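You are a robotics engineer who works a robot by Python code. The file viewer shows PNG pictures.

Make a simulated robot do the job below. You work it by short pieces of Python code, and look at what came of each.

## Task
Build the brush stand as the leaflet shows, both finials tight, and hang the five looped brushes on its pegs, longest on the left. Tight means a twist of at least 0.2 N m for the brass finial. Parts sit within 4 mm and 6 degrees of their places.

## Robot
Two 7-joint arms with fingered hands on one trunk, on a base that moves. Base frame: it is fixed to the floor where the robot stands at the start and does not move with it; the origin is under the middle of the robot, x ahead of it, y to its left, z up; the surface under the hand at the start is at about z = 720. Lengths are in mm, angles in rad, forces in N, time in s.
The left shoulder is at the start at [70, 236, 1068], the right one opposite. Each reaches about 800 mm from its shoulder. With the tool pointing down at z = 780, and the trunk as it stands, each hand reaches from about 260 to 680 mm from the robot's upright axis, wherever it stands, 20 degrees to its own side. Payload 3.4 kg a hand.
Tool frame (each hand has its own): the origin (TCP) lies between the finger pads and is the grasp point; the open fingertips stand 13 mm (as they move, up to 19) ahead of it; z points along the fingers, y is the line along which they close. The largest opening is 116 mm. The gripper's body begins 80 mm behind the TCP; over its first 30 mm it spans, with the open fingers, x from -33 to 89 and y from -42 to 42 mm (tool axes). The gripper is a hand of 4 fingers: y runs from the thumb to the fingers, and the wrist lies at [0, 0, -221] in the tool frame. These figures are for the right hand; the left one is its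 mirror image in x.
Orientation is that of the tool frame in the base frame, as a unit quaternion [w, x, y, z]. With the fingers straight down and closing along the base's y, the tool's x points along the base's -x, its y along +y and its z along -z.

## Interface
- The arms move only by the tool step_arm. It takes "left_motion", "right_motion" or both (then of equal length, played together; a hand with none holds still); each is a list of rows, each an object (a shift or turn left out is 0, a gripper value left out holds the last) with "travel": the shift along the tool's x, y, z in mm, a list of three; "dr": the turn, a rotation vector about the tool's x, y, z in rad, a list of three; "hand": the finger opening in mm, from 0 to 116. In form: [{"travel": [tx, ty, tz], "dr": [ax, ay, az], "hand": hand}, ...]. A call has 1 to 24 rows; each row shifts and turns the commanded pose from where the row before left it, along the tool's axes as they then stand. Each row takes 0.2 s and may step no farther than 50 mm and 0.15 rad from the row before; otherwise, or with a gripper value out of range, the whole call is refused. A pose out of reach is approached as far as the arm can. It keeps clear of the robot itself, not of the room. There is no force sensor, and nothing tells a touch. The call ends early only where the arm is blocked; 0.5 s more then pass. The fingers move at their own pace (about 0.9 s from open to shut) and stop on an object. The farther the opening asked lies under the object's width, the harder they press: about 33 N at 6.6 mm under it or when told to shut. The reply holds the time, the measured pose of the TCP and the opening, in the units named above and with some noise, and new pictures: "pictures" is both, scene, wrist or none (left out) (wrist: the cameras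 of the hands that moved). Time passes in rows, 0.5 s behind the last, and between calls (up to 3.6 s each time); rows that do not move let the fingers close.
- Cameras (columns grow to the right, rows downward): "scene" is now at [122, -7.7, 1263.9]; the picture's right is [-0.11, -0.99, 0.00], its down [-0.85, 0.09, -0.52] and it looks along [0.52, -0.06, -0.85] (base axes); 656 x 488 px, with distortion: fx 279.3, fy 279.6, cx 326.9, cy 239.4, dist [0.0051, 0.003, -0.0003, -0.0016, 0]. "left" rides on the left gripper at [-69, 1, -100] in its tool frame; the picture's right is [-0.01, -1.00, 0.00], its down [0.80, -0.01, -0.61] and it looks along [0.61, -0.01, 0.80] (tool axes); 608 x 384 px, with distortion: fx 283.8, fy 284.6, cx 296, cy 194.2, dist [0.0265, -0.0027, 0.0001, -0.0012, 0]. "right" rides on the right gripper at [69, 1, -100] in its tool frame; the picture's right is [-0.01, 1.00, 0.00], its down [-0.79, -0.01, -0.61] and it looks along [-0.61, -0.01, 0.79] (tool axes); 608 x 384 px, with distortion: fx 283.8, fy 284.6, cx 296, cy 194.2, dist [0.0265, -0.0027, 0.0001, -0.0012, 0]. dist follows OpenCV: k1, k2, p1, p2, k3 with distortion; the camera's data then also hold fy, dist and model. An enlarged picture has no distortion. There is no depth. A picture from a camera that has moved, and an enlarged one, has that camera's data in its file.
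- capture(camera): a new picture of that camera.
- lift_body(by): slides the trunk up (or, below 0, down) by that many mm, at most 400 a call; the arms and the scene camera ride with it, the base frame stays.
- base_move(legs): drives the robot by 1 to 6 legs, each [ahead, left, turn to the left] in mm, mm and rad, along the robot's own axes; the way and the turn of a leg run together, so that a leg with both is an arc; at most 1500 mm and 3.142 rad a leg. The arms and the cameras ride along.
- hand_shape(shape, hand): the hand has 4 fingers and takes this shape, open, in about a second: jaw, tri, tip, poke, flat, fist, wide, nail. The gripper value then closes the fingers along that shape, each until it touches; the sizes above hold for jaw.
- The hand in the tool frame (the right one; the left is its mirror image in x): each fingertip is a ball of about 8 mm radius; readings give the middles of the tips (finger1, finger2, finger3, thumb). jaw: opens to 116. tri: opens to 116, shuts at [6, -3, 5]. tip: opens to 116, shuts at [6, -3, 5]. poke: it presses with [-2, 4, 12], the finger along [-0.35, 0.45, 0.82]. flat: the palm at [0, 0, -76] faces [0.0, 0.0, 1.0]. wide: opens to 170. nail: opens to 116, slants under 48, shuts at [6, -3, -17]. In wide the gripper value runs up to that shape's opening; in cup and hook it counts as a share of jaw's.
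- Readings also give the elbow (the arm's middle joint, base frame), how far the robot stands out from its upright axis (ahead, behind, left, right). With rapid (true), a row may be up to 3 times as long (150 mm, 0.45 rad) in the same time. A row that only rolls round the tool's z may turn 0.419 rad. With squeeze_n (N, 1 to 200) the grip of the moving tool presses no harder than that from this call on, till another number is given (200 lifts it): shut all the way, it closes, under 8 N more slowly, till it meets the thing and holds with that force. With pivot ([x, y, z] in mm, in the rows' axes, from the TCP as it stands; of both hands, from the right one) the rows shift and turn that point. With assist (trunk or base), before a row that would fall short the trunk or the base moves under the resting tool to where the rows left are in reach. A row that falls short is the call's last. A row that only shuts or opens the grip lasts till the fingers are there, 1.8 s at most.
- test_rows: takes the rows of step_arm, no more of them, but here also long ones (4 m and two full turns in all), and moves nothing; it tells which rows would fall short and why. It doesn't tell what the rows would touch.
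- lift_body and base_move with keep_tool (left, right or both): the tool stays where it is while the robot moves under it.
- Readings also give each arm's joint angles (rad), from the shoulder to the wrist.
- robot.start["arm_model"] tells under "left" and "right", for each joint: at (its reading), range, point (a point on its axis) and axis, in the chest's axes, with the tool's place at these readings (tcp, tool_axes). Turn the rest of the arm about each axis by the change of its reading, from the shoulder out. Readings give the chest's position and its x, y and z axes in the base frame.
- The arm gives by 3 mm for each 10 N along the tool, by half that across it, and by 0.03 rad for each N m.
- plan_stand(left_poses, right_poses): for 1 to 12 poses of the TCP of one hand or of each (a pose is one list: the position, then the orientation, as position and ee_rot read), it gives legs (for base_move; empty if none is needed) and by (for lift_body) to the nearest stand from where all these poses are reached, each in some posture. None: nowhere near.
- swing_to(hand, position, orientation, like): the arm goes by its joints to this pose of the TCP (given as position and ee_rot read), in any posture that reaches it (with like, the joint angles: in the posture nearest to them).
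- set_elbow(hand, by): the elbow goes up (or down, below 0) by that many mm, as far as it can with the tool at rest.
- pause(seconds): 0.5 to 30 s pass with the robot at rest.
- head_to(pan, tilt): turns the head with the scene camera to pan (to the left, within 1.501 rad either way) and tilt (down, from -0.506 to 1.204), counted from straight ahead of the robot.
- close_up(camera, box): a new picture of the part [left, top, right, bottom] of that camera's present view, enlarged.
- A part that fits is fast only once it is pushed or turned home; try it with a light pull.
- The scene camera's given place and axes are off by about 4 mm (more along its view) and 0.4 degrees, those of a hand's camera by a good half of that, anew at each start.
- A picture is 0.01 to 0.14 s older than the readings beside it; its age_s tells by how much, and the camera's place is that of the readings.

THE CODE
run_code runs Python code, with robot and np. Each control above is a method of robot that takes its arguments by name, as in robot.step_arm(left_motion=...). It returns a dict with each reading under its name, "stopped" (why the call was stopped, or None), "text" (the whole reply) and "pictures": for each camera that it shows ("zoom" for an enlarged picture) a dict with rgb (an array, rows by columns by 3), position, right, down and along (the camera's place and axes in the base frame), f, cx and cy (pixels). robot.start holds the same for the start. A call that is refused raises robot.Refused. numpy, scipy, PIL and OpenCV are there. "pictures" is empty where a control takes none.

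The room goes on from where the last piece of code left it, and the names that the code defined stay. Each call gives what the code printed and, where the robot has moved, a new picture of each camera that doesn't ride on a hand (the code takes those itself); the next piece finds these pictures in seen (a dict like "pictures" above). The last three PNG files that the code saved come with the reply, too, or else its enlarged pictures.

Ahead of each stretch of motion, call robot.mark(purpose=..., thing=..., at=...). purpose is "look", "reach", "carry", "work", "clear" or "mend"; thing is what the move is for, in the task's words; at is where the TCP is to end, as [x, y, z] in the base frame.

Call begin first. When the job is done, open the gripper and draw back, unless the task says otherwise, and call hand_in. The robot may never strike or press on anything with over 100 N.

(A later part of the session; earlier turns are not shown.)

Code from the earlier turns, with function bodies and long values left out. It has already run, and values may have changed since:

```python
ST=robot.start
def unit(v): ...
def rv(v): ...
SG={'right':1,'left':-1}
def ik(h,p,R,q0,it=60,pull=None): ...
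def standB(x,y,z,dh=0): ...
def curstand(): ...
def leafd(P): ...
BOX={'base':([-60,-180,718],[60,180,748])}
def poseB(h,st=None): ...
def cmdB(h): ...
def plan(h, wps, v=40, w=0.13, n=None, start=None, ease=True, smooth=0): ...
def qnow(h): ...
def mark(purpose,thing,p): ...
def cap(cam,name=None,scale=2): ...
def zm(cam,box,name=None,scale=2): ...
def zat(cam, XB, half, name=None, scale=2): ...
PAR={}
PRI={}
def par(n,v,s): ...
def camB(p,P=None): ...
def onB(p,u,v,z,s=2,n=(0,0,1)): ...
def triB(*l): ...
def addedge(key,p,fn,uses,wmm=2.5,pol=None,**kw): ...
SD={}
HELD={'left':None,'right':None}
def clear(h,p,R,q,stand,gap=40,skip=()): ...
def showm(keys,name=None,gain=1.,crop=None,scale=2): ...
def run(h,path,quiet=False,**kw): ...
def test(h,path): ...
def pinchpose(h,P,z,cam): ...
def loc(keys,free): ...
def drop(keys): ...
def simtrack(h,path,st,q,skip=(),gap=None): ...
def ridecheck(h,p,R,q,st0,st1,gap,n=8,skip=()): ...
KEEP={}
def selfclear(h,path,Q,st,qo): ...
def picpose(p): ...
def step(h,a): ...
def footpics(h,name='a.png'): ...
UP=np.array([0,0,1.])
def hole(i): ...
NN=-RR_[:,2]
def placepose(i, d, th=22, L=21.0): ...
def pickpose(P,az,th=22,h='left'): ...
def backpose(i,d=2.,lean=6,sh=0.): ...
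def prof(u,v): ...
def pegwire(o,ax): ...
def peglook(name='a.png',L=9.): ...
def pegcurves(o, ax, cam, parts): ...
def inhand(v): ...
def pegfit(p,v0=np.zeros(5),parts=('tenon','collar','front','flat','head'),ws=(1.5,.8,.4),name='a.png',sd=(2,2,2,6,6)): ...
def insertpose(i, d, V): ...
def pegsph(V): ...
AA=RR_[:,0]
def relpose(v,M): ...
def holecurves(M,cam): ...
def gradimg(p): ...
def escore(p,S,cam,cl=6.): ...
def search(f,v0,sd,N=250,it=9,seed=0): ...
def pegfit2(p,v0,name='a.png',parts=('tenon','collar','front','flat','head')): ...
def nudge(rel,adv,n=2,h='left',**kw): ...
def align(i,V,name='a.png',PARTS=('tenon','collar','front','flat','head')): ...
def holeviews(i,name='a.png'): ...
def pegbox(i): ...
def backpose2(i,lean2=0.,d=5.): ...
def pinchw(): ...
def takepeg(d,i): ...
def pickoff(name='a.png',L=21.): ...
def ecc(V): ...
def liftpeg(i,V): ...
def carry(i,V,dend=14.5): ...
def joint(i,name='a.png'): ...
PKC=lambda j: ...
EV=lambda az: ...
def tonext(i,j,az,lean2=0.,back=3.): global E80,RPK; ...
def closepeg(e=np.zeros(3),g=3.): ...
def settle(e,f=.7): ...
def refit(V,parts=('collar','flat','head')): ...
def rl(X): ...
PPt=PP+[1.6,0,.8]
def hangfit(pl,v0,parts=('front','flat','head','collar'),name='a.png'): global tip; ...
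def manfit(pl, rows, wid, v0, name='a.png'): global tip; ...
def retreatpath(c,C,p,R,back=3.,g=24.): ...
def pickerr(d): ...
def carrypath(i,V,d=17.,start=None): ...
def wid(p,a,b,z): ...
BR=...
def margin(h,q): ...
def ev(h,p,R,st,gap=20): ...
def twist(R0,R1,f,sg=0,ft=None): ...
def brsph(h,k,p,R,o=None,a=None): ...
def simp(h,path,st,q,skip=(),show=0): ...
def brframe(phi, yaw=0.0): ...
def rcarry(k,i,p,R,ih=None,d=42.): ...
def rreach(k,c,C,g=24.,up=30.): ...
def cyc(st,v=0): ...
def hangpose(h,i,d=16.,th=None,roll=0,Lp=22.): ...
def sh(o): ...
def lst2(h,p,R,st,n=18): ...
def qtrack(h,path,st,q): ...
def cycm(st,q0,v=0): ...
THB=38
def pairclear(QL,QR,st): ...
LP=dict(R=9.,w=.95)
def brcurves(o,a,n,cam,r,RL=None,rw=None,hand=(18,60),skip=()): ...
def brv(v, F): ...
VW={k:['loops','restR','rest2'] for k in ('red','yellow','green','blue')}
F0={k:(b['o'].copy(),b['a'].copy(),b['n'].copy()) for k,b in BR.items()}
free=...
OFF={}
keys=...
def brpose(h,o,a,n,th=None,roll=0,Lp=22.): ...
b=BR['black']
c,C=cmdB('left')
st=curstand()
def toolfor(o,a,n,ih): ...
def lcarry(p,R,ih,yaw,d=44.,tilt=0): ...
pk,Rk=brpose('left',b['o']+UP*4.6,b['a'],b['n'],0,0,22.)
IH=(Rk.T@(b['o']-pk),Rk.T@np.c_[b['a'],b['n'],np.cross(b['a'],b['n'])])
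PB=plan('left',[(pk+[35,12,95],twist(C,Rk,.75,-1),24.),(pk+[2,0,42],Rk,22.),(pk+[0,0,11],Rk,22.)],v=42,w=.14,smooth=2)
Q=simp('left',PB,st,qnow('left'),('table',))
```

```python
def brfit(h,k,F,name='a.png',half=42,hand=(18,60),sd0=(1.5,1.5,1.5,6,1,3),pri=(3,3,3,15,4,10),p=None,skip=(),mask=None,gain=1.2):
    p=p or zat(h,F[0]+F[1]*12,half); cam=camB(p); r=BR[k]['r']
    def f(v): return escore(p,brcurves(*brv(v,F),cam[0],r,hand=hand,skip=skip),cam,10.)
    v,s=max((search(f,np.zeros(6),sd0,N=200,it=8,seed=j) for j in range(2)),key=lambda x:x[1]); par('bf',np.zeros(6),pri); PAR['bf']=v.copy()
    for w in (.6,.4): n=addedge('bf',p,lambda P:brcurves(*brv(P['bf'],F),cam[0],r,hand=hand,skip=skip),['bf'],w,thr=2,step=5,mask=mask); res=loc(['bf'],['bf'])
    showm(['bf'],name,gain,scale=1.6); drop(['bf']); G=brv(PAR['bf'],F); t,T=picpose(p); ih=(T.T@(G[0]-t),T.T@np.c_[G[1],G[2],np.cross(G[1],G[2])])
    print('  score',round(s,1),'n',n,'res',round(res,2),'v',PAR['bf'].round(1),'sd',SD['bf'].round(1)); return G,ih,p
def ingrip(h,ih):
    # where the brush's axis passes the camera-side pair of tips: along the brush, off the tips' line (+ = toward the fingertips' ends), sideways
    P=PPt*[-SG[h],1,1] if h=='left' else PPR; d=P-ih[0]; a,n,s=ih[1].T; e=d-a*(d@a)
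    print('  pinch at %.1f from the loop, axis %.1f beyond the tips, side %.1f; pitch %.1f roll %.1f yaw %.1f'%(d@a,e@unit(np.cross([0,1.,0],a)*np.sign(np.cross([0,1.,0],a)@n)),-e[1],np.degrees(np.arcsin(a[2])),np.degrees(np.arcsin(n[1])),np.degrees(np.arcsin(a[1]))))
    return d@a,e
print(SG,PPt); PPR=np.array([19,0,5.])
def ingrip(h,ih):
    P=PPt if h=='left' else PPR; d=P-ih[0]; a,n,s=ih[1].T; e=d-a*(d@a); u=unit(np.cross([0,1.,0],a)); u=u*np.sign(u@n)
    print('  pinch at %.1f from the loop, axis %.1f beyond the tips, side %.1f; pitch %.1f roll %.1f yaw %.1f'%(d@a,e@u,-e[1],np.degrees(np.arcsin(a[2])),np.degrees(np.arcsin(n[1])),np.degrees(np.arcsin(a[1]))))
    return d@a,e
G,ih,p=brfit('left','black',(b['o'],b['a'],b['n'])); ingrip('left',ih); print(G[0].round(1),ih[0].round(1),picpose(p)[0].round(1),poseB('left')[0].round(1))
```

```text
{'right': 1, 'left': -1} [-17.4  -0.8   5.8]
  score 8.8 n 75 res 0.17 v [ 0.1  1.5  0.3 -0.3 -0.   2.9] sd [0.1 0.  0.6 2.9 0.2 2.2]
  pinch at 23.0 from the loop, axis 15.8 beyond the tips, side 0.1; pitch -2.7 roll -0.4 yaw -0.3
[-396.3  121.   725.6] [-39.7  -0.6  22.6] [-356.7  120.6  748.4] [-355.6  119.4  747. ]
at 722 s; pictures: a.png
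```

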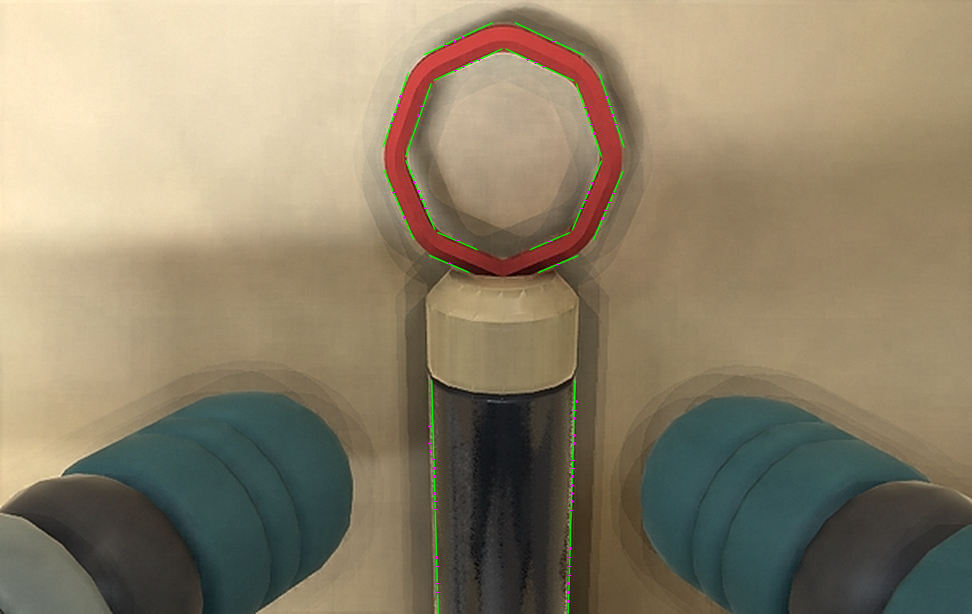

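```python
c,C=cmdB('left'); run('left',[[c-UP*7,C,22.],[c-UP*12.2,C,22.]],squeeze_n=9)
G,ih,p=brfit('left','black',(G[0],b['a'],b['n']),pri=(3,3,3,15,4,1)); L_,e_=ingrip('left',ih); print(ih[0].round(1),ST['left_fingertips'])
```

```text
left t 723.0 at [-355.28  119.49  735.1 ] err [ 0.1  -0.52  1.4 ] rot err mrad [ 0.    0.   -6.99] gap 22.9 q [0.51, 0.83, -1.67, 1.63, 0.59, -0.86, -0.32] elb [-442.  320. 1171.] chest z 1352.9
  score 8.8 n 79 res 0.27 v [ 0.6 -0.4 -0.2  0.4 -0.2  0.6] sd [0.1 0.  0.4 2.3 0.1 0.9]
  pinch at 23.2 from the loop, axis 4.1 beyond the tips, side 0.3; pitch -0.4 roll 0.3 yaw -0.4
[-40.6  -0.4  10.1] [[-19.3, 19.7, 4.4], [18.4, 19.1, 3.7], [19.3, -18.6, 4.5], [-18.1, -19.4, 5.5]]
at 723 s; pictures: scene, a.png
```

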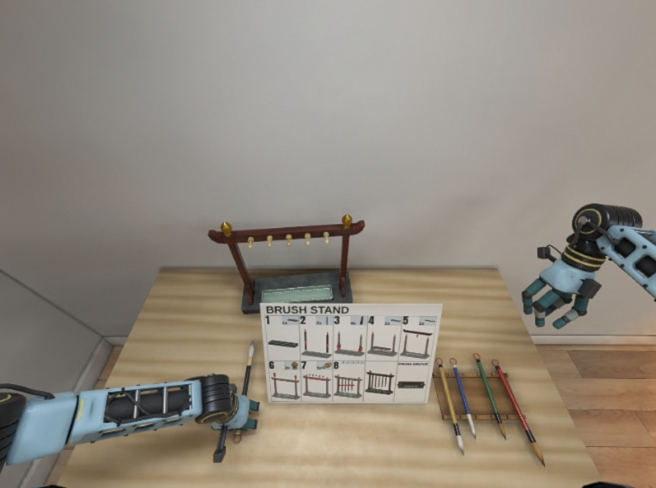

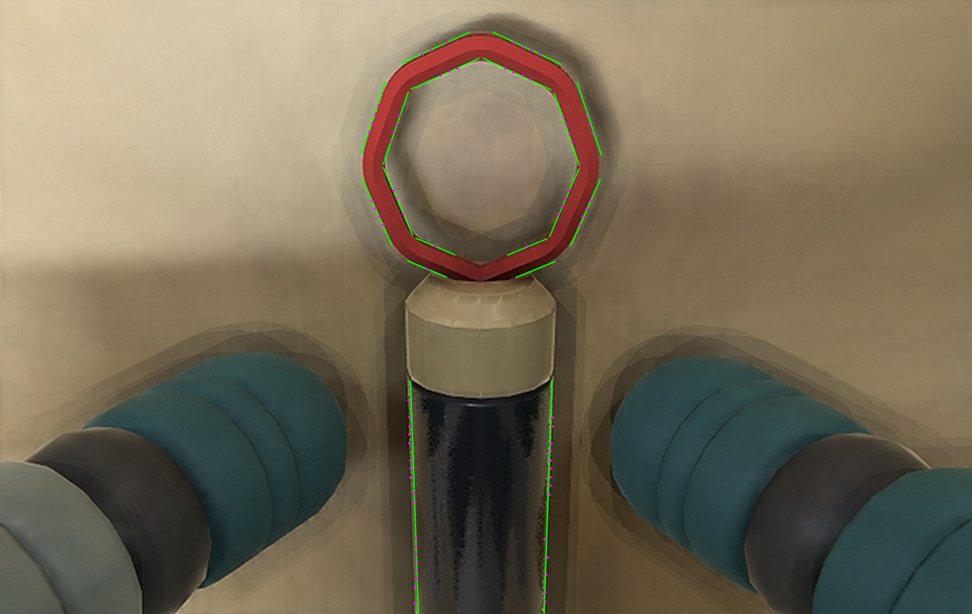

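```python
c,C=cmdB('left'); run('left',[[c-UP*.8,C,6.5]]*4,squeeze_n=12)
G,ih,p=brfit('left','black',(G[0],b['a'],b['n']),hand=None,pri=(3,3,3,15,1,1)); L_,e_=ingrip('left',ih); print(ih[0].round(1),ST['left_fingertips']); cap('left','b.png');
```

```text
left t 724.6 at [-354.92  119.14  735.2 ] err [ 0.46 -0.87  2.3 ] rot err mrad [-0.11 -2.   -6.99] gap 11.1 q [0.51, 0.82, -1.67, 1.62, 0.59, -0.86, -0.32] elb [-445.  316. 1169.] chest z 1352.9
  score 10.0 n 47 res 0.18 v [-1.1  0.2  1.   0.9 -0.1  0.2] sd [0.1 0.  0.4 2.1 0.9 0.9]
  pinch at 23.1 from the loop, axis 2.8 beyond the tips, side 0.5; pitch 0.1 roll 0.7 yaw -0.4
[-40.5  -0.1   8.5] [[-19.0, 12.1, 3.6], [19.3, 12.1, 3.6], [19.5, -10.5, 3.9], [-19.2, -11.2, 4.4]]
at 725 s; pictures: scene, a.png, b.png
```

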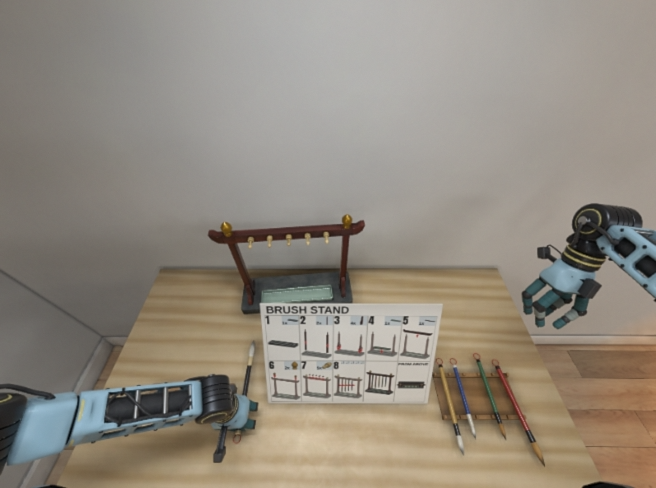

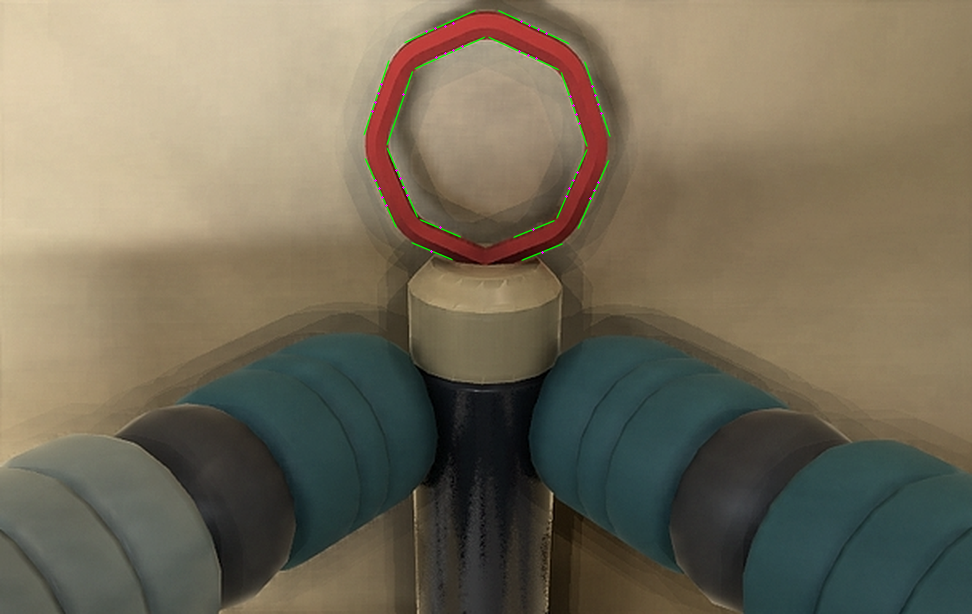

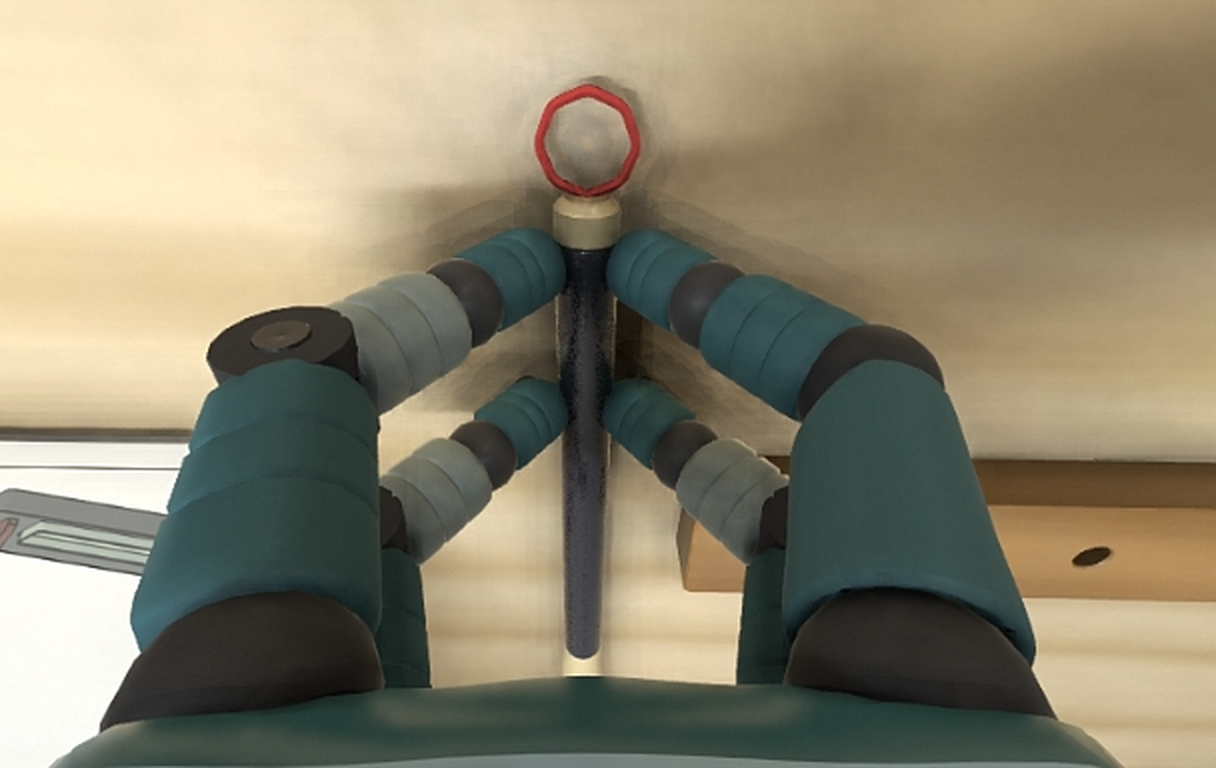

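```python
mark('carry','black brush',toolfor(hole(0)-NN*16,-UP,-NN,ih)[0])
c,C=cmdB('left'); run('left',[[c+UP*z,C,6.5] for z in (5,13,24)])
def frame_of(h,ih): t,T=poseB(h); M=T@ih[1]; return t+T@ih[0],M[:,0],M[:,1]
G,ih,p=brfit('left','black',frame_of('left',ih),hand=(36,52),pri=(3,3,3,15,2,4)); L_,e_=ingrip('left',ih); print(ih[0].round(1),ST['left_fingertips']); cap('left','b.png');
```

```text
left t 725.7 at [-356.62  119.26  759.1 ] err [-1.24 -0.76  2.2 ] rot err mrad [-0.11 -2.   -5.  ] gap 11.1 q [0.53, 0.89, -1.66, 1.74, 0.59, -0.92, -0.31] elb [-446.  332. 1183.] chest z 1352.9
  score 8.8 n 51 res 0.16 v [ 0.9  1.4  0.6  0.8 -0.7  0.5] sd [0.1 0.  0.6 2.1 0.3 2. ]
  pinch at 23.1 from the loop, axis 2.5 beyond the tips, side 0.7; pitch -0.2 roll 1.3 yaw 0.1
[-40.5  -0.1   8.4] [[-19.0, 12.1, 3.6], [19.3, 12.1, 3.6], [19.5, -10.5, 3.9], [-19.2, -11.2, 4.4]]
at 726 s; pictures: scene, a.png, b.png
```

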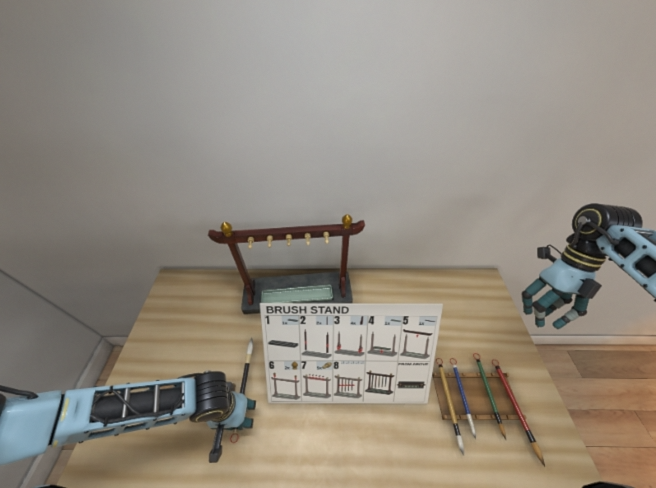

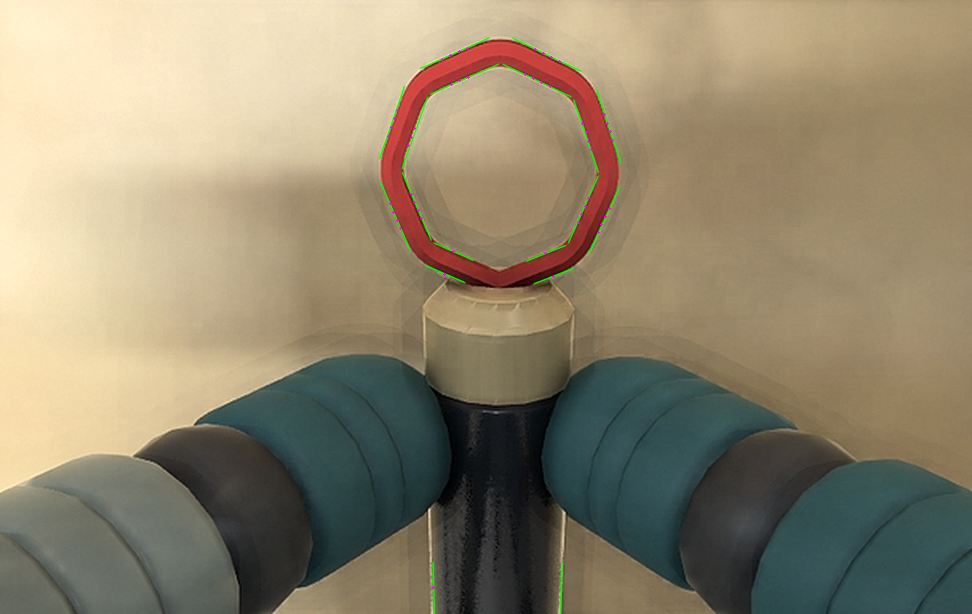

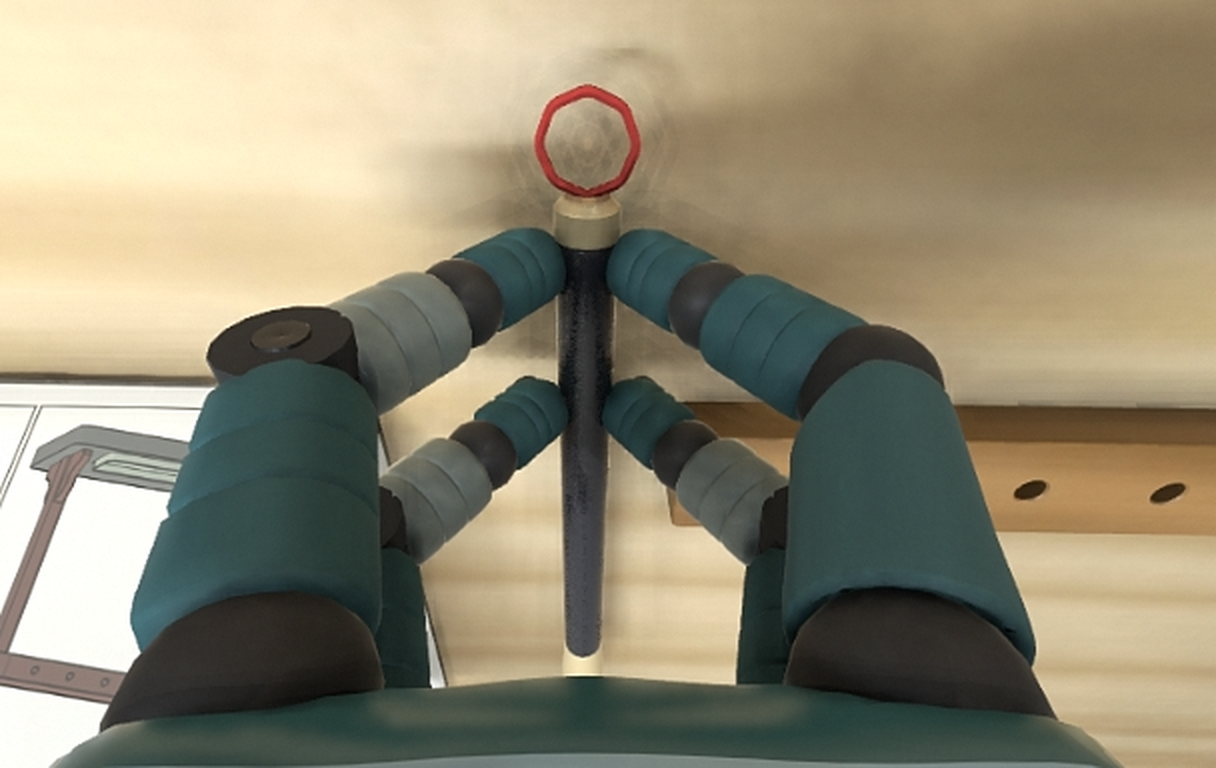

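```python
IHb=ih; c,C=cmdB('left'); HELD['left']=np.c_[ih[0]+np.outer(np.r_[0,np.linspace(18,243,12)],ih[1][:,0]),np.r_[10,np.full(12,7.3)]]
def lcarry(p,R,ih,yaw,d=44.,g=6.5):
    D=rv([0,0,-np.radians(yaw)]); ph,Rh=toolfor(hole(0)-NN*d,D@-UP,D@-NN,ih)
    return plan('left',[(p+[8,12,35],R,g),(np.array([-260,290,870.]),twist(R,Rh,.2,1,.3),g),(np.array([-155,305,965.]),twist(R,Rh,.6,1,.7),g),(ph-NN*36+[0,70,8],Rh,g),(ph-NN*12,Rh,g),(ph,Rh,g)],v=42,w=.14,smooth=2,start=(p,R))
P=lcarry(c,C,ih,13,43.); ok,mj,w,Q=simtrack('left',P,curstand(),qnow('left'),('table',),gap=12); print(len(P),ok,mj,w); sc=selfclear('left',P,Q,curstand(),qnow('right')); print(sc)
assert ok and w['leaf'][0]>12 and all(v[0]>8 for k,v in w.items() if k not in('peg0','rail4','rail3')) and test('left',P)
run('left',P)
pz=zat('left',hole(0)-NN*35-UP*8,45,'a.png')
```

```text
30 True 0.52 {'leaf': (5, 'hand', 29), 'base': (29, 'held', 29), 'brLF': (25, 'held', 27), 'tray': (15, 'held', 29), 'rail3': (33, 'held', 29), 'rail4': (24, 'held', 29), 'peg1': (26, 'hand', 29), 'peg0': (1, 'held', 29), 'holder': (25, 'held', 0)}
{'trunk': 140, 'own': 180, 'other': 612, 'hand-other': 501}
Traceback (most recent call last):
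  File "code443", line 6, in <module>
    assert ok and w['leaf'][0]>12 and all(v[0]>8 for k,v in w.items() if k not in('peg0','rail4','rail3')) and test('left',P)
           ^^^^^^^^^^^^^^^^^^^^^^^^^^^^^^^^^^^^^^^^^^^^^^^^^^^^^^^^^^^^^^^^^^^^^^^^^^^^^^^^^^^^^^^^^^^^^^^^^^^^^^^^^^^^^^^^^^
AssertionError
at 726 s; pictures: none, as the robot has not moved
```

```python
def hangD(yaw,tilt): return rv([0,0,-np.radians(yaw)])@rv(-AA*np.radians(tilt))
for yaw in (13,18,22):
    for tilt in (0,8,14):
        D=hangD(yaw,tilt); r=[]
        for d in (55,42,30,16):
            ph,Rh=toolfor(hole(0)-NN*d,D@-UP,D@-NN,ih); r.append(clear('left',ph,Rh,None,curstand(),12)['leaf'][0])
        print(yaw,tilt,r,(ph+Rh@HELD['left'][-1,:3]).round())
```

```text
13 0 [0, 5, 9, 17] [-28.  91. 786.]
13 8 [2, 4, 9, 15] [-61.  96. 788.]
13 14 [6, 5, 11, 17] [-86.  99. 793.]
18 0 [9, 13, 19, 25] [-28.  91. 786.]
18 8 [11, 13, 18, 24] [-61.  99. 788.]
18 14 [15, 14, 18, 26] [-85. 104. 793.]
22 0 [17, 19, 26, 32] [-28.  91. 786.]
22 8 [19, 20, 25, 32] [-60. 101. 788.]
22 14 [20, 22, 25, 33] [-84. 108. 793.]
at 726 s; pictures: none, as the robot has not moved
```

```python
def lcarry(p,R,ih,yaw,d=44.,g=6.5):
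    D=rv([0,0,-np.radians(yaw)]); ph,Rh=toolfor(hole(0)-NN*d,D@-UP,D@-NN,ih)
    return plan('left',[(p+[8,12,35],R,g),(np.array([-260,290,870.]),twist(R,Rh,.2,1,.3),g),(np.array([-155,305,965.]),twist(R,Rh,.6,1,.7),g),(ph-NN*34+[0,70,8],Rh,g),(ph-NN*9+[0,10,0],Rh,g),(ph,Rh,g)],v=42,w=.14,smooth=2,start=(p,R))
P=lcarry(c,C,ih,20,42.); ok,mj,w,Q=simtrack('left',P,curstand(),qnow('left'),('table',),gap=12); print(len(P),ok,mj,w)
assert ok and w['leaf'][0]>12 and all(v[0]>8 for k,v in w.items() if k not in('peg0','rail4','rail3')) and test('left',P)
run('left',P)
pz=zat('left',hole(0)-NN*35-UP*8,45,'a.png')
```

```text
31 True 0.55 {'leaf': (16, 'hand', 30), 'base': (29, 'held', 30), 'brLF': (23, 'held', 28), 'brLFt': (34, 'held', 29), 'tray': (15, 'held', 30), 'rail3': (32, 'held', 30), 'rail4': (23, 'held', 30), 'peg1': (27, 'hand', 30), 'peg0': (0, 'held', 30), 'holder': (25, 'held', 0)}
every row is in reach
left t 733.0 at [-62.72  92.84 989.7 ] err [-0.84  2.05  1.61] rot err mrad [-1.39 -4.61 -2.57] gap 6.2 q [0.74, 0.84, -1.73, 1.56, -1.26, -1.03, -2.26] elb [-409.  321. 1200.] chest z 1352.8
at 733 s; pictures: scene, a.png
```

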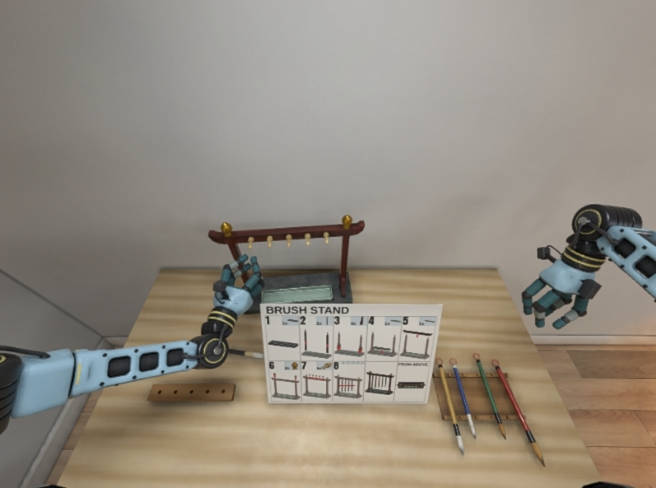

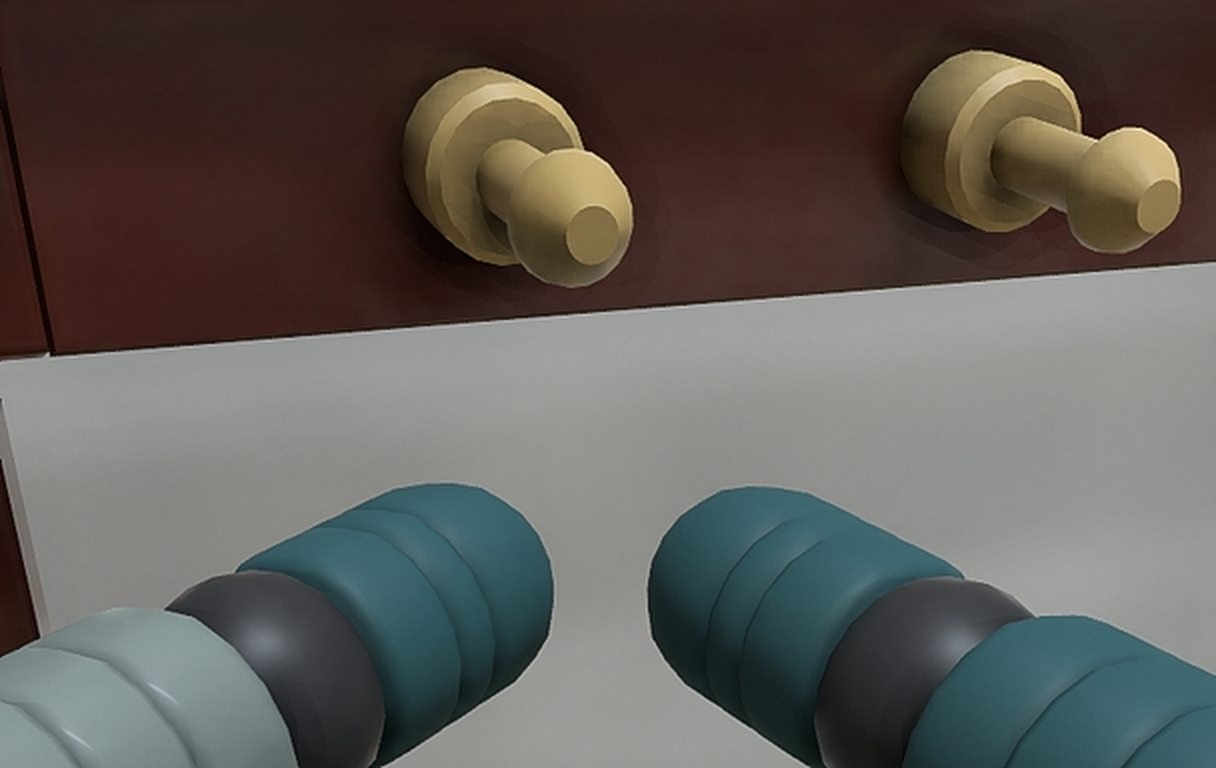

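```python
HELD['left']=None
pa=zat('scene',np.array([-180,180,725.]),190,'a.png'); pc_=cap('left','b.png'); pr_c=cap('right','c.png'); print(ST['left_fingertips'])
```

```text
[[-19.2, 10.9, 5.0], [19.4, 11.1, 4.4], [19.5, -10.5, 3.9], [-19.0, -11.6, 5.2]]
at 733 s; pictures: a.png, b.png, c.png
```

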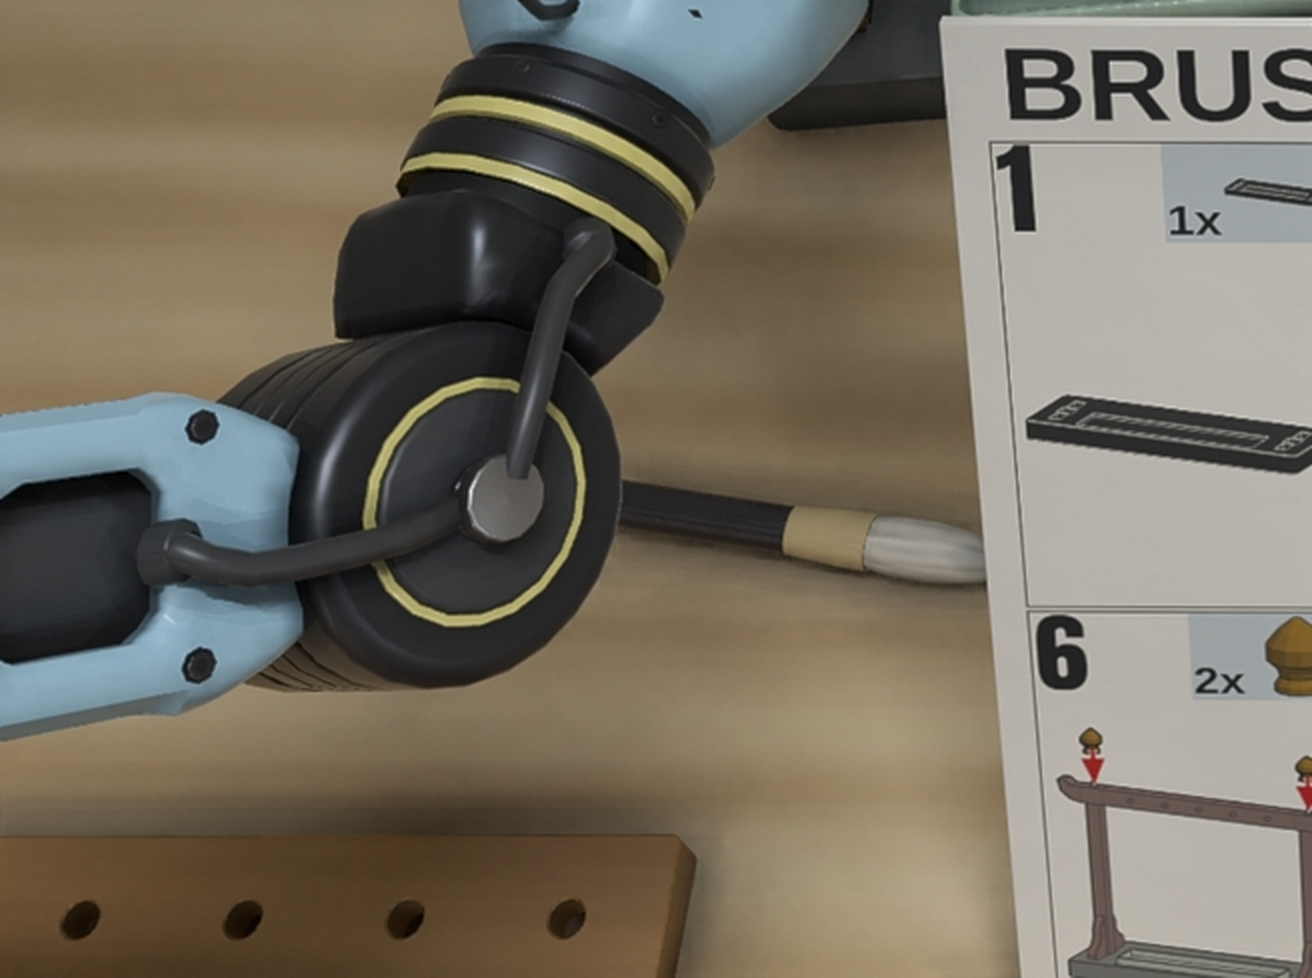

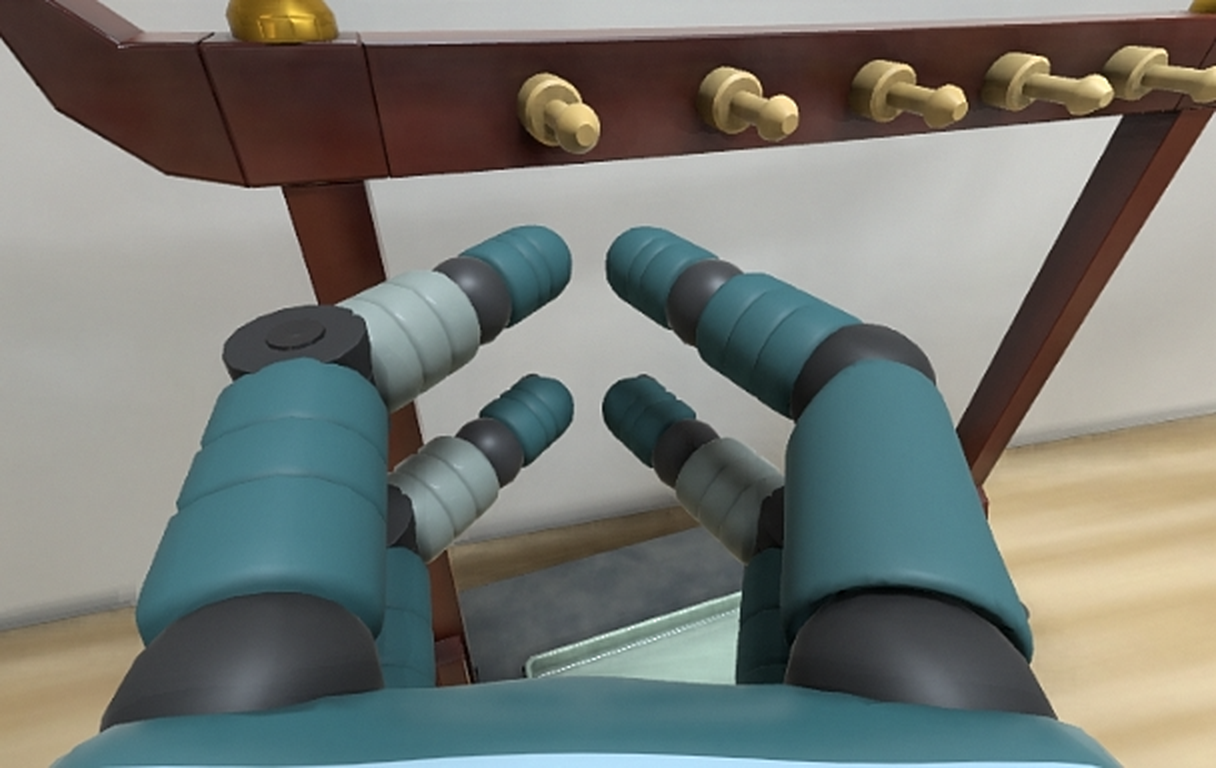

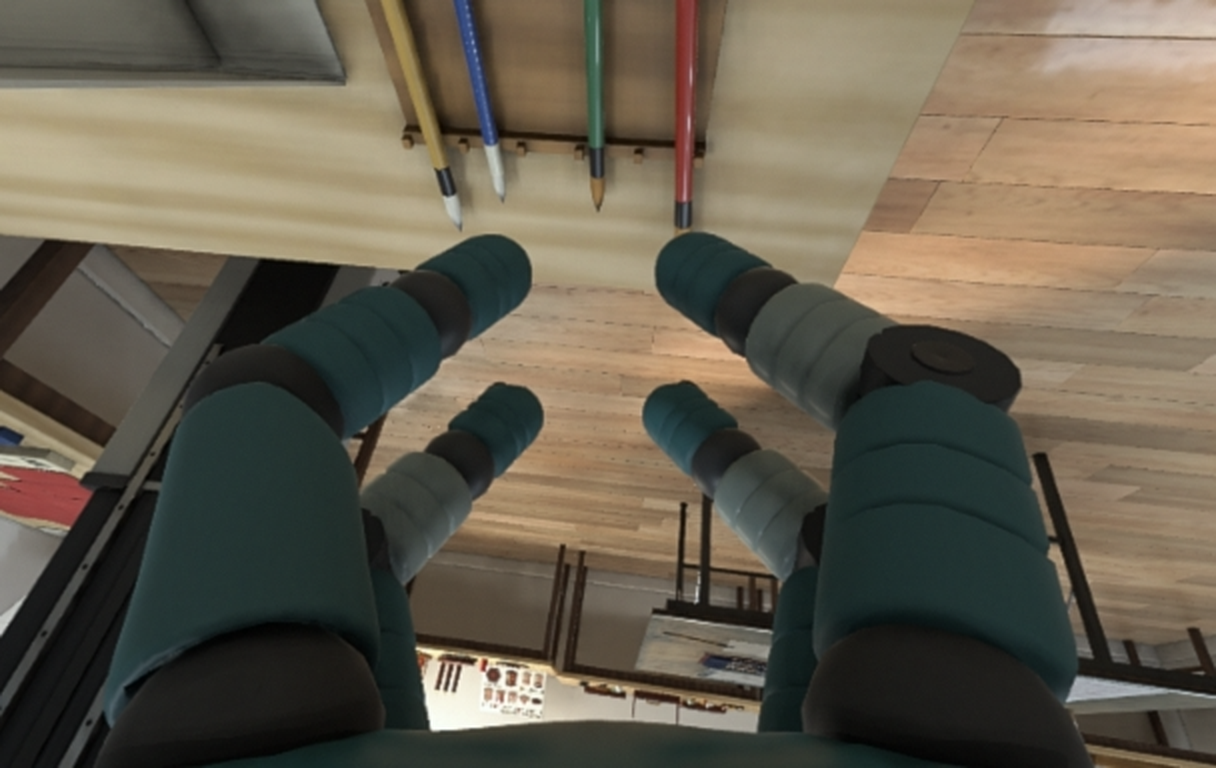

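```python
A=onB(pa,625,503,725.5); B_=onB(pa,787,531,725.5); C_=onB(pa,868,543,726); D_=onB(pa,985,557,726); print(A,B_,C_,D_); a_=unit((C_-A)*[1,1,0]); print(a_)
pn=zat('scene',np.array([-380,121,725.]),70,'a.png')
print('leaflet corner before',onB(KEEP['black2'],1026,148,719))
Hs=np.c_[IHb[0]+np.outer(np.r_[0,np.linspace(18,246,12)],IHb[1][:,0]),np.r_[10,np.full(12,7.3)]]
for j,(p_,R_,g) in enumerate(P[:26]):
    if j%2==0: X=p_+Hs[:,:3]@R_.T; print(j,p_.round(),X[-1].round(),'leaf',(leafd(X)-7).min().round(),'g in tool',(R_.T@-UP).round(2))
X=triB((KEEP['black'],633,588),(KEEP['black2'],641,591)); print(X)
pk_=zat('scene',np.array([-200,150,725.]),100,'b.png')
```

```text
[-183.9   187.42  725.5 ] [-192.11  139.32  725.5 ] [-195.79  115.46  726.  ] [-199.89   81.56  726.  ]
[-0.16 -0.99  0.  ]
leaflet corner before [-319.76   54.94  719.  ]
0 [-349.  131.  776.] [-143.  133.  769.] leaf 69.0 g in tool [0. 0. 1.]
2 [-330.  164.  807.] [-128.  125.  812.] leaf 66.0 g in tool [-0.06  0.02  1.  ]
4 [-307.  205.  828.] [-123.  115.  847.] leaf 59.0 g in tool [-0.13  0.07  0.99]
6 [-285.  245.  848.] [-132.  111.  879.] leaf 54.0 g in tool [-0.19  0.13  0.97]
8 [-263.  280.  868.] [-152.  111.  906.] leaf 49.0 g in tool [-0.22  0.21  0.95]
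10 [-242.  292.  886.] [-175.  100.  914.] leaf 38.0 g in tool [-0.17  0.36  0.92]
12 [-223.  295.  904.] [-199.   91.  913.] leaf 29.0 g in tool [-0.08  0.51  0.86]
14 [-203.  298.  921.] [-221.   94.  906.] leaf 32.0 g in tool [0.04 0.61 0.79]
16 [-184.  301.  939.] [-239.  108.  894.] leaf 48.0 g in tool [0.19 0.68 0.71]
18 [-165.  302.  956.] [-249.  131.  880.] leaf 71.0 g in tool [0.35 0.7  0.63]
20 [-148.  287.  968.] [-240.  143.  853.] leaf 81.0 g in tool [0.54 0.65 0.53]
22 [-134.  254.  976.] [-211.  142.  821.] leaf 80.0 g in tool [0.74 0.54 0.4 ]
24 [-121.  220.  983.] [-173.  146.  798.] leaf 84.0 g in tool [0.89 0.38 0.26]
(array([-396.84,  119.21,  725.66]), [0.19, 0.19])
at 733 s; pictures: a.png, b.png
```

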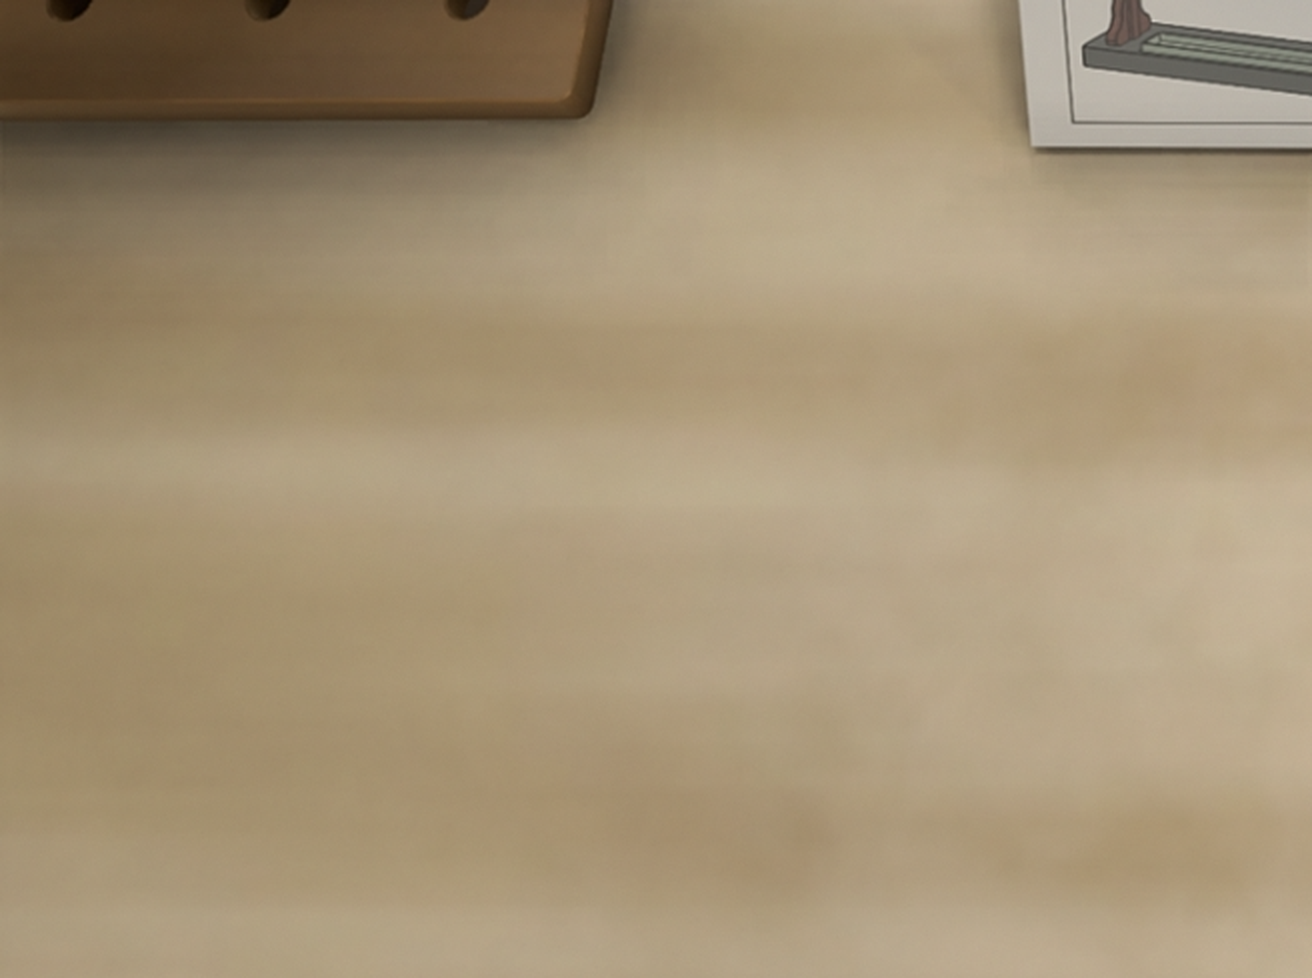

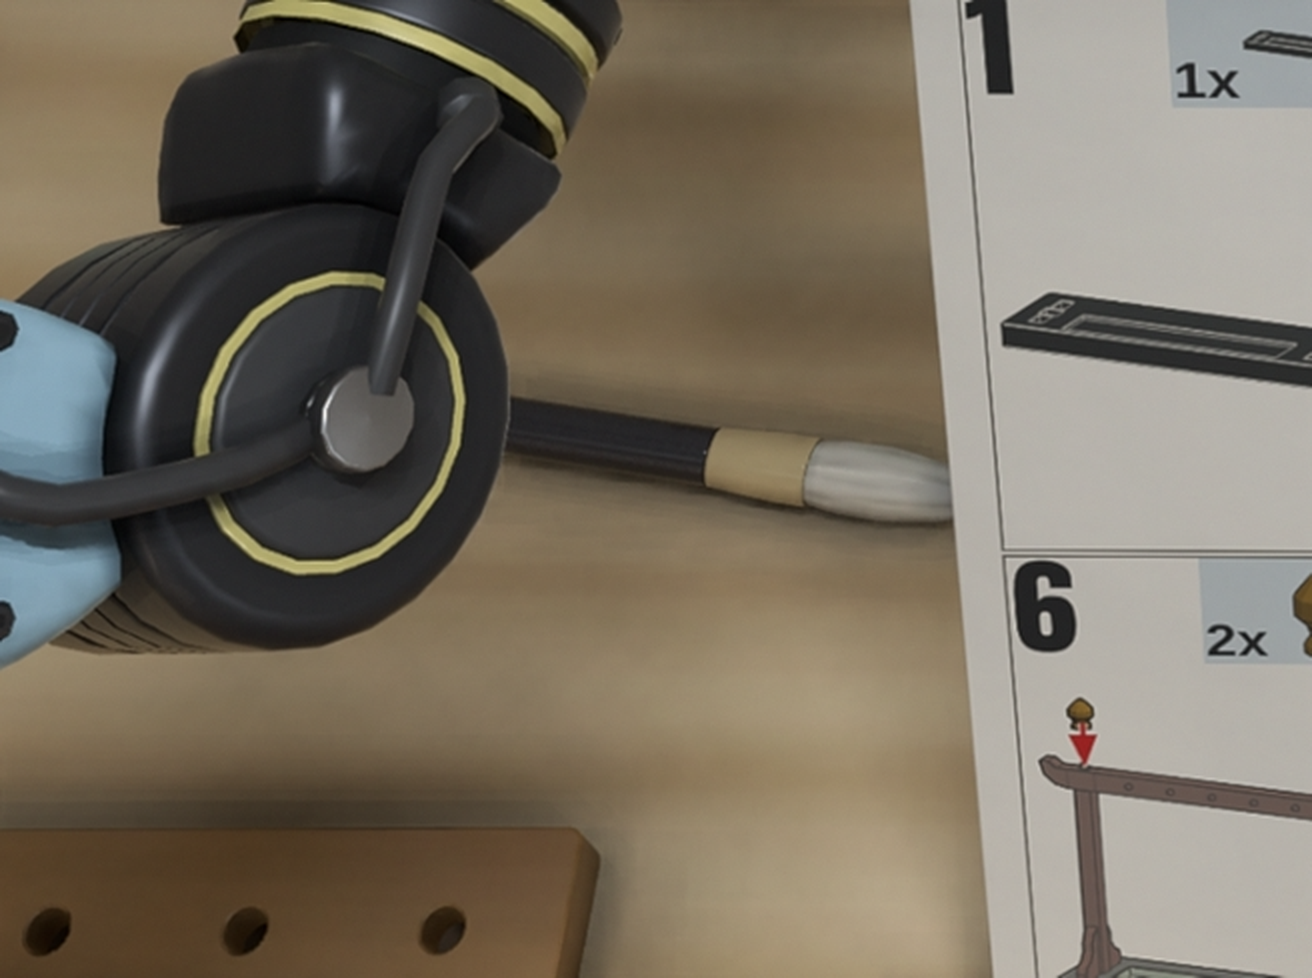

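```python
b=BR['black']; b['a']=a_.copy(); b['o']=C_-a_*200.; b['o'][2]=725.3; b['n']=UP.copy(); print(b['o'])
BOX['holder']=(np.array([-315,148,718.]),np.array([-269,376,738.])); print(onB(cap('scene'),150*2,384*2,738),onB(pk_,578,828,738))
st=curstand(); S2=standB(*st[0][:2],1170); dz=S2[0]-st[0]
pk,Rk=brpose('left',b['o']+UP*4,b['a'],b['n'],0,0,22.); c,C=cmdB('left')
PA=plan('left',[(c+[-15,45,5],C,14.),(np.array([-125,225,985.]),twist(C,Rk,.45,-1),22.),(pk-dz+UP*42,Rk,24.)],v=42,w=.14,smooth=2)
QA=simp('left',PA,st,qnow('left'),('table',)); print(ridecheck('left',PA[-1][0],Rk,QA[-1],st,S2,24),ridecheck('right',*poseB('right'),qnow('right'),st,S2,24))
Q=simp('left',plan('left',[(pk,Rk,22.)],start=(PA[-1][0]+dz,Rk)),S2,QA[-1],('table',))
oh=np.array([-292,455,744.5]); ph,Rh=toolfor(oh,np.array([0,-1.,0]),UP,IHb)
Q=simp('left',plan('left',[(pk+UP*28,Rk,22.),(ph+UP*8,Rh,22.),(ph-UP*4,Rh,22.)],start=(pk,Rk)),S2,Q[-1],('table',))
def lcarry(p,R,ih,yaw,d=44.,g=6.5):
    D=rv([0,0,-np.radians(yaw)]); ph,Rh=toolfor(hole(0)-NN*d,D@-UP,D@-NN,ih)
    return plan('left',[(p+[3,-3,35],R,g),(np.array([-215,365,885.]),twist(R,Rh,.35,1),g),(np.array([-135,270,985.]),twist(R,Rh,.8,1),g),(ph-NN*34+[0,70,8],Rh,g),(ph-NN*9+[0,10,0],Rh,g),(ph,Rh,g)],v=36,w=.11,smooth=2,start=(p,R))
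HELD['left']=Hs; P=lcarry(ph,Rh,IHb,20,42.); Q=simp('left',P,S2,Q[-1],('table',),4); HELD['left']=None
```

```text
[-163.19  312.79  725.3 ]
[-273.53  376.59  738.  ] [-274.73  149.81  738.  ]
left 19 ok True margin 0.19 maxstep 0.29 {'peg0': (19, 'hand', 0)} end [ 1.27  1.2  -1.73  1.65  1.41 -1.14 -2.8 ]
{'table': (45, 'hand', np.float64(1.0))} {}
left 2 ok True margin 0.19 maxstep 0.05 {} end [ 1.19  1.12 -1.76  1.55  1.4  -1.04 -2.81]
left 7 ok False margin 0.0 maxstep 0.59 {'holder': (10, 'hand', 4)} end [ 0.12  1.61 -0.81  1.7   1.51 -0.91 -3.  ]
left 26 ok False margin 0.0 maxstep 0.53 {'leaf': (16, 'hand', 25), 'brLF': (21, 'held', 23), 'tray': (12, 'held', 25), 'rail4': (23, 'held', 25), 'peg0': (0, 'held', 25), 'holder': (18, 'held', 0)} end [ 1.75  1.   -2.45  2.16 -0.73 -1.14 -2.41]
[[-0.    1.68 -0.67  1.74  1.57 -0.92 -3.  ]
 [-0.56  2.32 -0.43  2.01  1.78 -0.15 -3.  ]
 [-0.41  2.46 -0.69  2.05  1.21  0.31 -2.71]
 [ 0.55  2.02 -1.14  2.23  0.76 -0.17 -3.  ]
 [ 1.26  1.94 -1.73  2.29  0.09 -0.19 -2.87]
 [ 2.07  1.85 -2.57  2.31 -0.68 -0.38 -2.64]
 [ 1.79  1.1  -2.5   2.2  -0.8  -1.09 -2.4 ]]
at 733 s; pictures: none, as the robot has not moved
```

```python
BOX['holder']=(np.array([-315,148,718.]),np.array([-272,377,738.]))
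ad=unit(np.array([1,-1.,0])); od=np.array([-293.5,235,744.5])-ad*124
for z in (1352,1280):
    s=standB(*st[0][:2],z); dz=s[0]-st[0]
    PA=plan('left',[(c+[-15,45,5],C,14.),(np.array([-130,225,950.]),twist(C,Rk,.5,-1),22.),(pk-dz+UP*95,Rk,24.)],v=42,w=.14,smooth=2)
    QA=simp('left',PA,st,qnow('left'),('table',))
    Q=simp('left',plan('left',[(pk,Rk,22.)],start=(PA[-1][0]+dz,Rk)),s,QA[-1],('table',))
    ph,Rh=toolfor(od,ad,UP,IHb)
    Q=simp('left',plan('left',[(pk+UP*28,Rk,22.),(ph+UP*8,Rh,14.),(ph-UP*4,Rh,14.)],start=(pk,Rk)),s,Q[-1],('table',))
    HELD['left']=Hs; P=lcarry(ph,Rh,IHb,20,42.); Q=simp('left',P,s,Q[-1],('table',)); HELD['left']=None
print([ (p_+R_@Hs[-1,:3]).round().tolist() for p_,R_,g in P[::3]])
```

```text
left 19 ok True margin 0.13 maxstep 0.26 {'peg0': (19, 'hand', 0)} end [ 1.1   0.93 -1.9   1.27  1.47 -0.82 -2.87]
left 4 ok False margin 0.0 maxstep 0.18 {} end [ 0.81  0.69 -1.7   0.83  1.43 -0.72 -3.  ]
left 10 ok False margin 0.0 maxstep 0.2 {'holder': (6, 'hand', 9)} end [ 0.79  1.13 -2.    1.52  1.05 -0.48 -1.58]
left 32 ok True margin 0.17 maxstep 0.69 {'leaf': (16, 'hand', 31), 'brLF': (20, 'held', 29), 'tray': (12, 'held', 31), 'rail4': (23, 'held', 31), 'peg0': (0, 'held', 31), 'holder': (18, 'held', 0)} end [ 0.54  0.83 -1.46  1.55 -1.37 -0.9  -2.31]
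left 19 ok True margin 0.19 maxstep 0.27 {'peg0': (19, 'hand', 0)} end [ 1.23  1.09 -1.85  1.52  1.42 -0.98 -2.81]
left 4 ok True margin 0.09 maxstep 0.12 {} end [ 1.03  0.87 -1.87  1.16  1.49 -0.79 -2.92]
left 10 ok True margin 0.12 maxstep 0.17 {'holder': (6, 'hand', 9)} end [ 0.93  1.37 -1.98  1.82  1.03 -0.65 -1.61]
left 32 ok True margin 0.0 maxstep 0.34 {'leaf': (16, 'hand', 31), 'brLF': (20, 'held', 29), 'tray': (12, 'held', 31), 'rail4': (23, 'held', 31), 'peg0': (0, 'held', 31), 'holder': (18, 'held', 0)} end [ 1.38  0.81 -2.38  1.84 -0.9  -1.26 -2.24]
[[-203.0, 149.0, 763.0], [-206.0, 136.0, 819.0], [-217.0, 135.0, 857.0], [-234.0, 149.0, 885.0], [-249.0, 152.0, 881.0], [-255.0, 147.0, 858.0], [-248.0, 154.0, 836.0], [-225.0, 170.0, 819.0], [-181.0, 174.0, 802.0], [-118.0, 161.0, 789.0], [-66.0, 109.0, 784.0]]
at 733 s; pictures: none, as the robot has not moved
```

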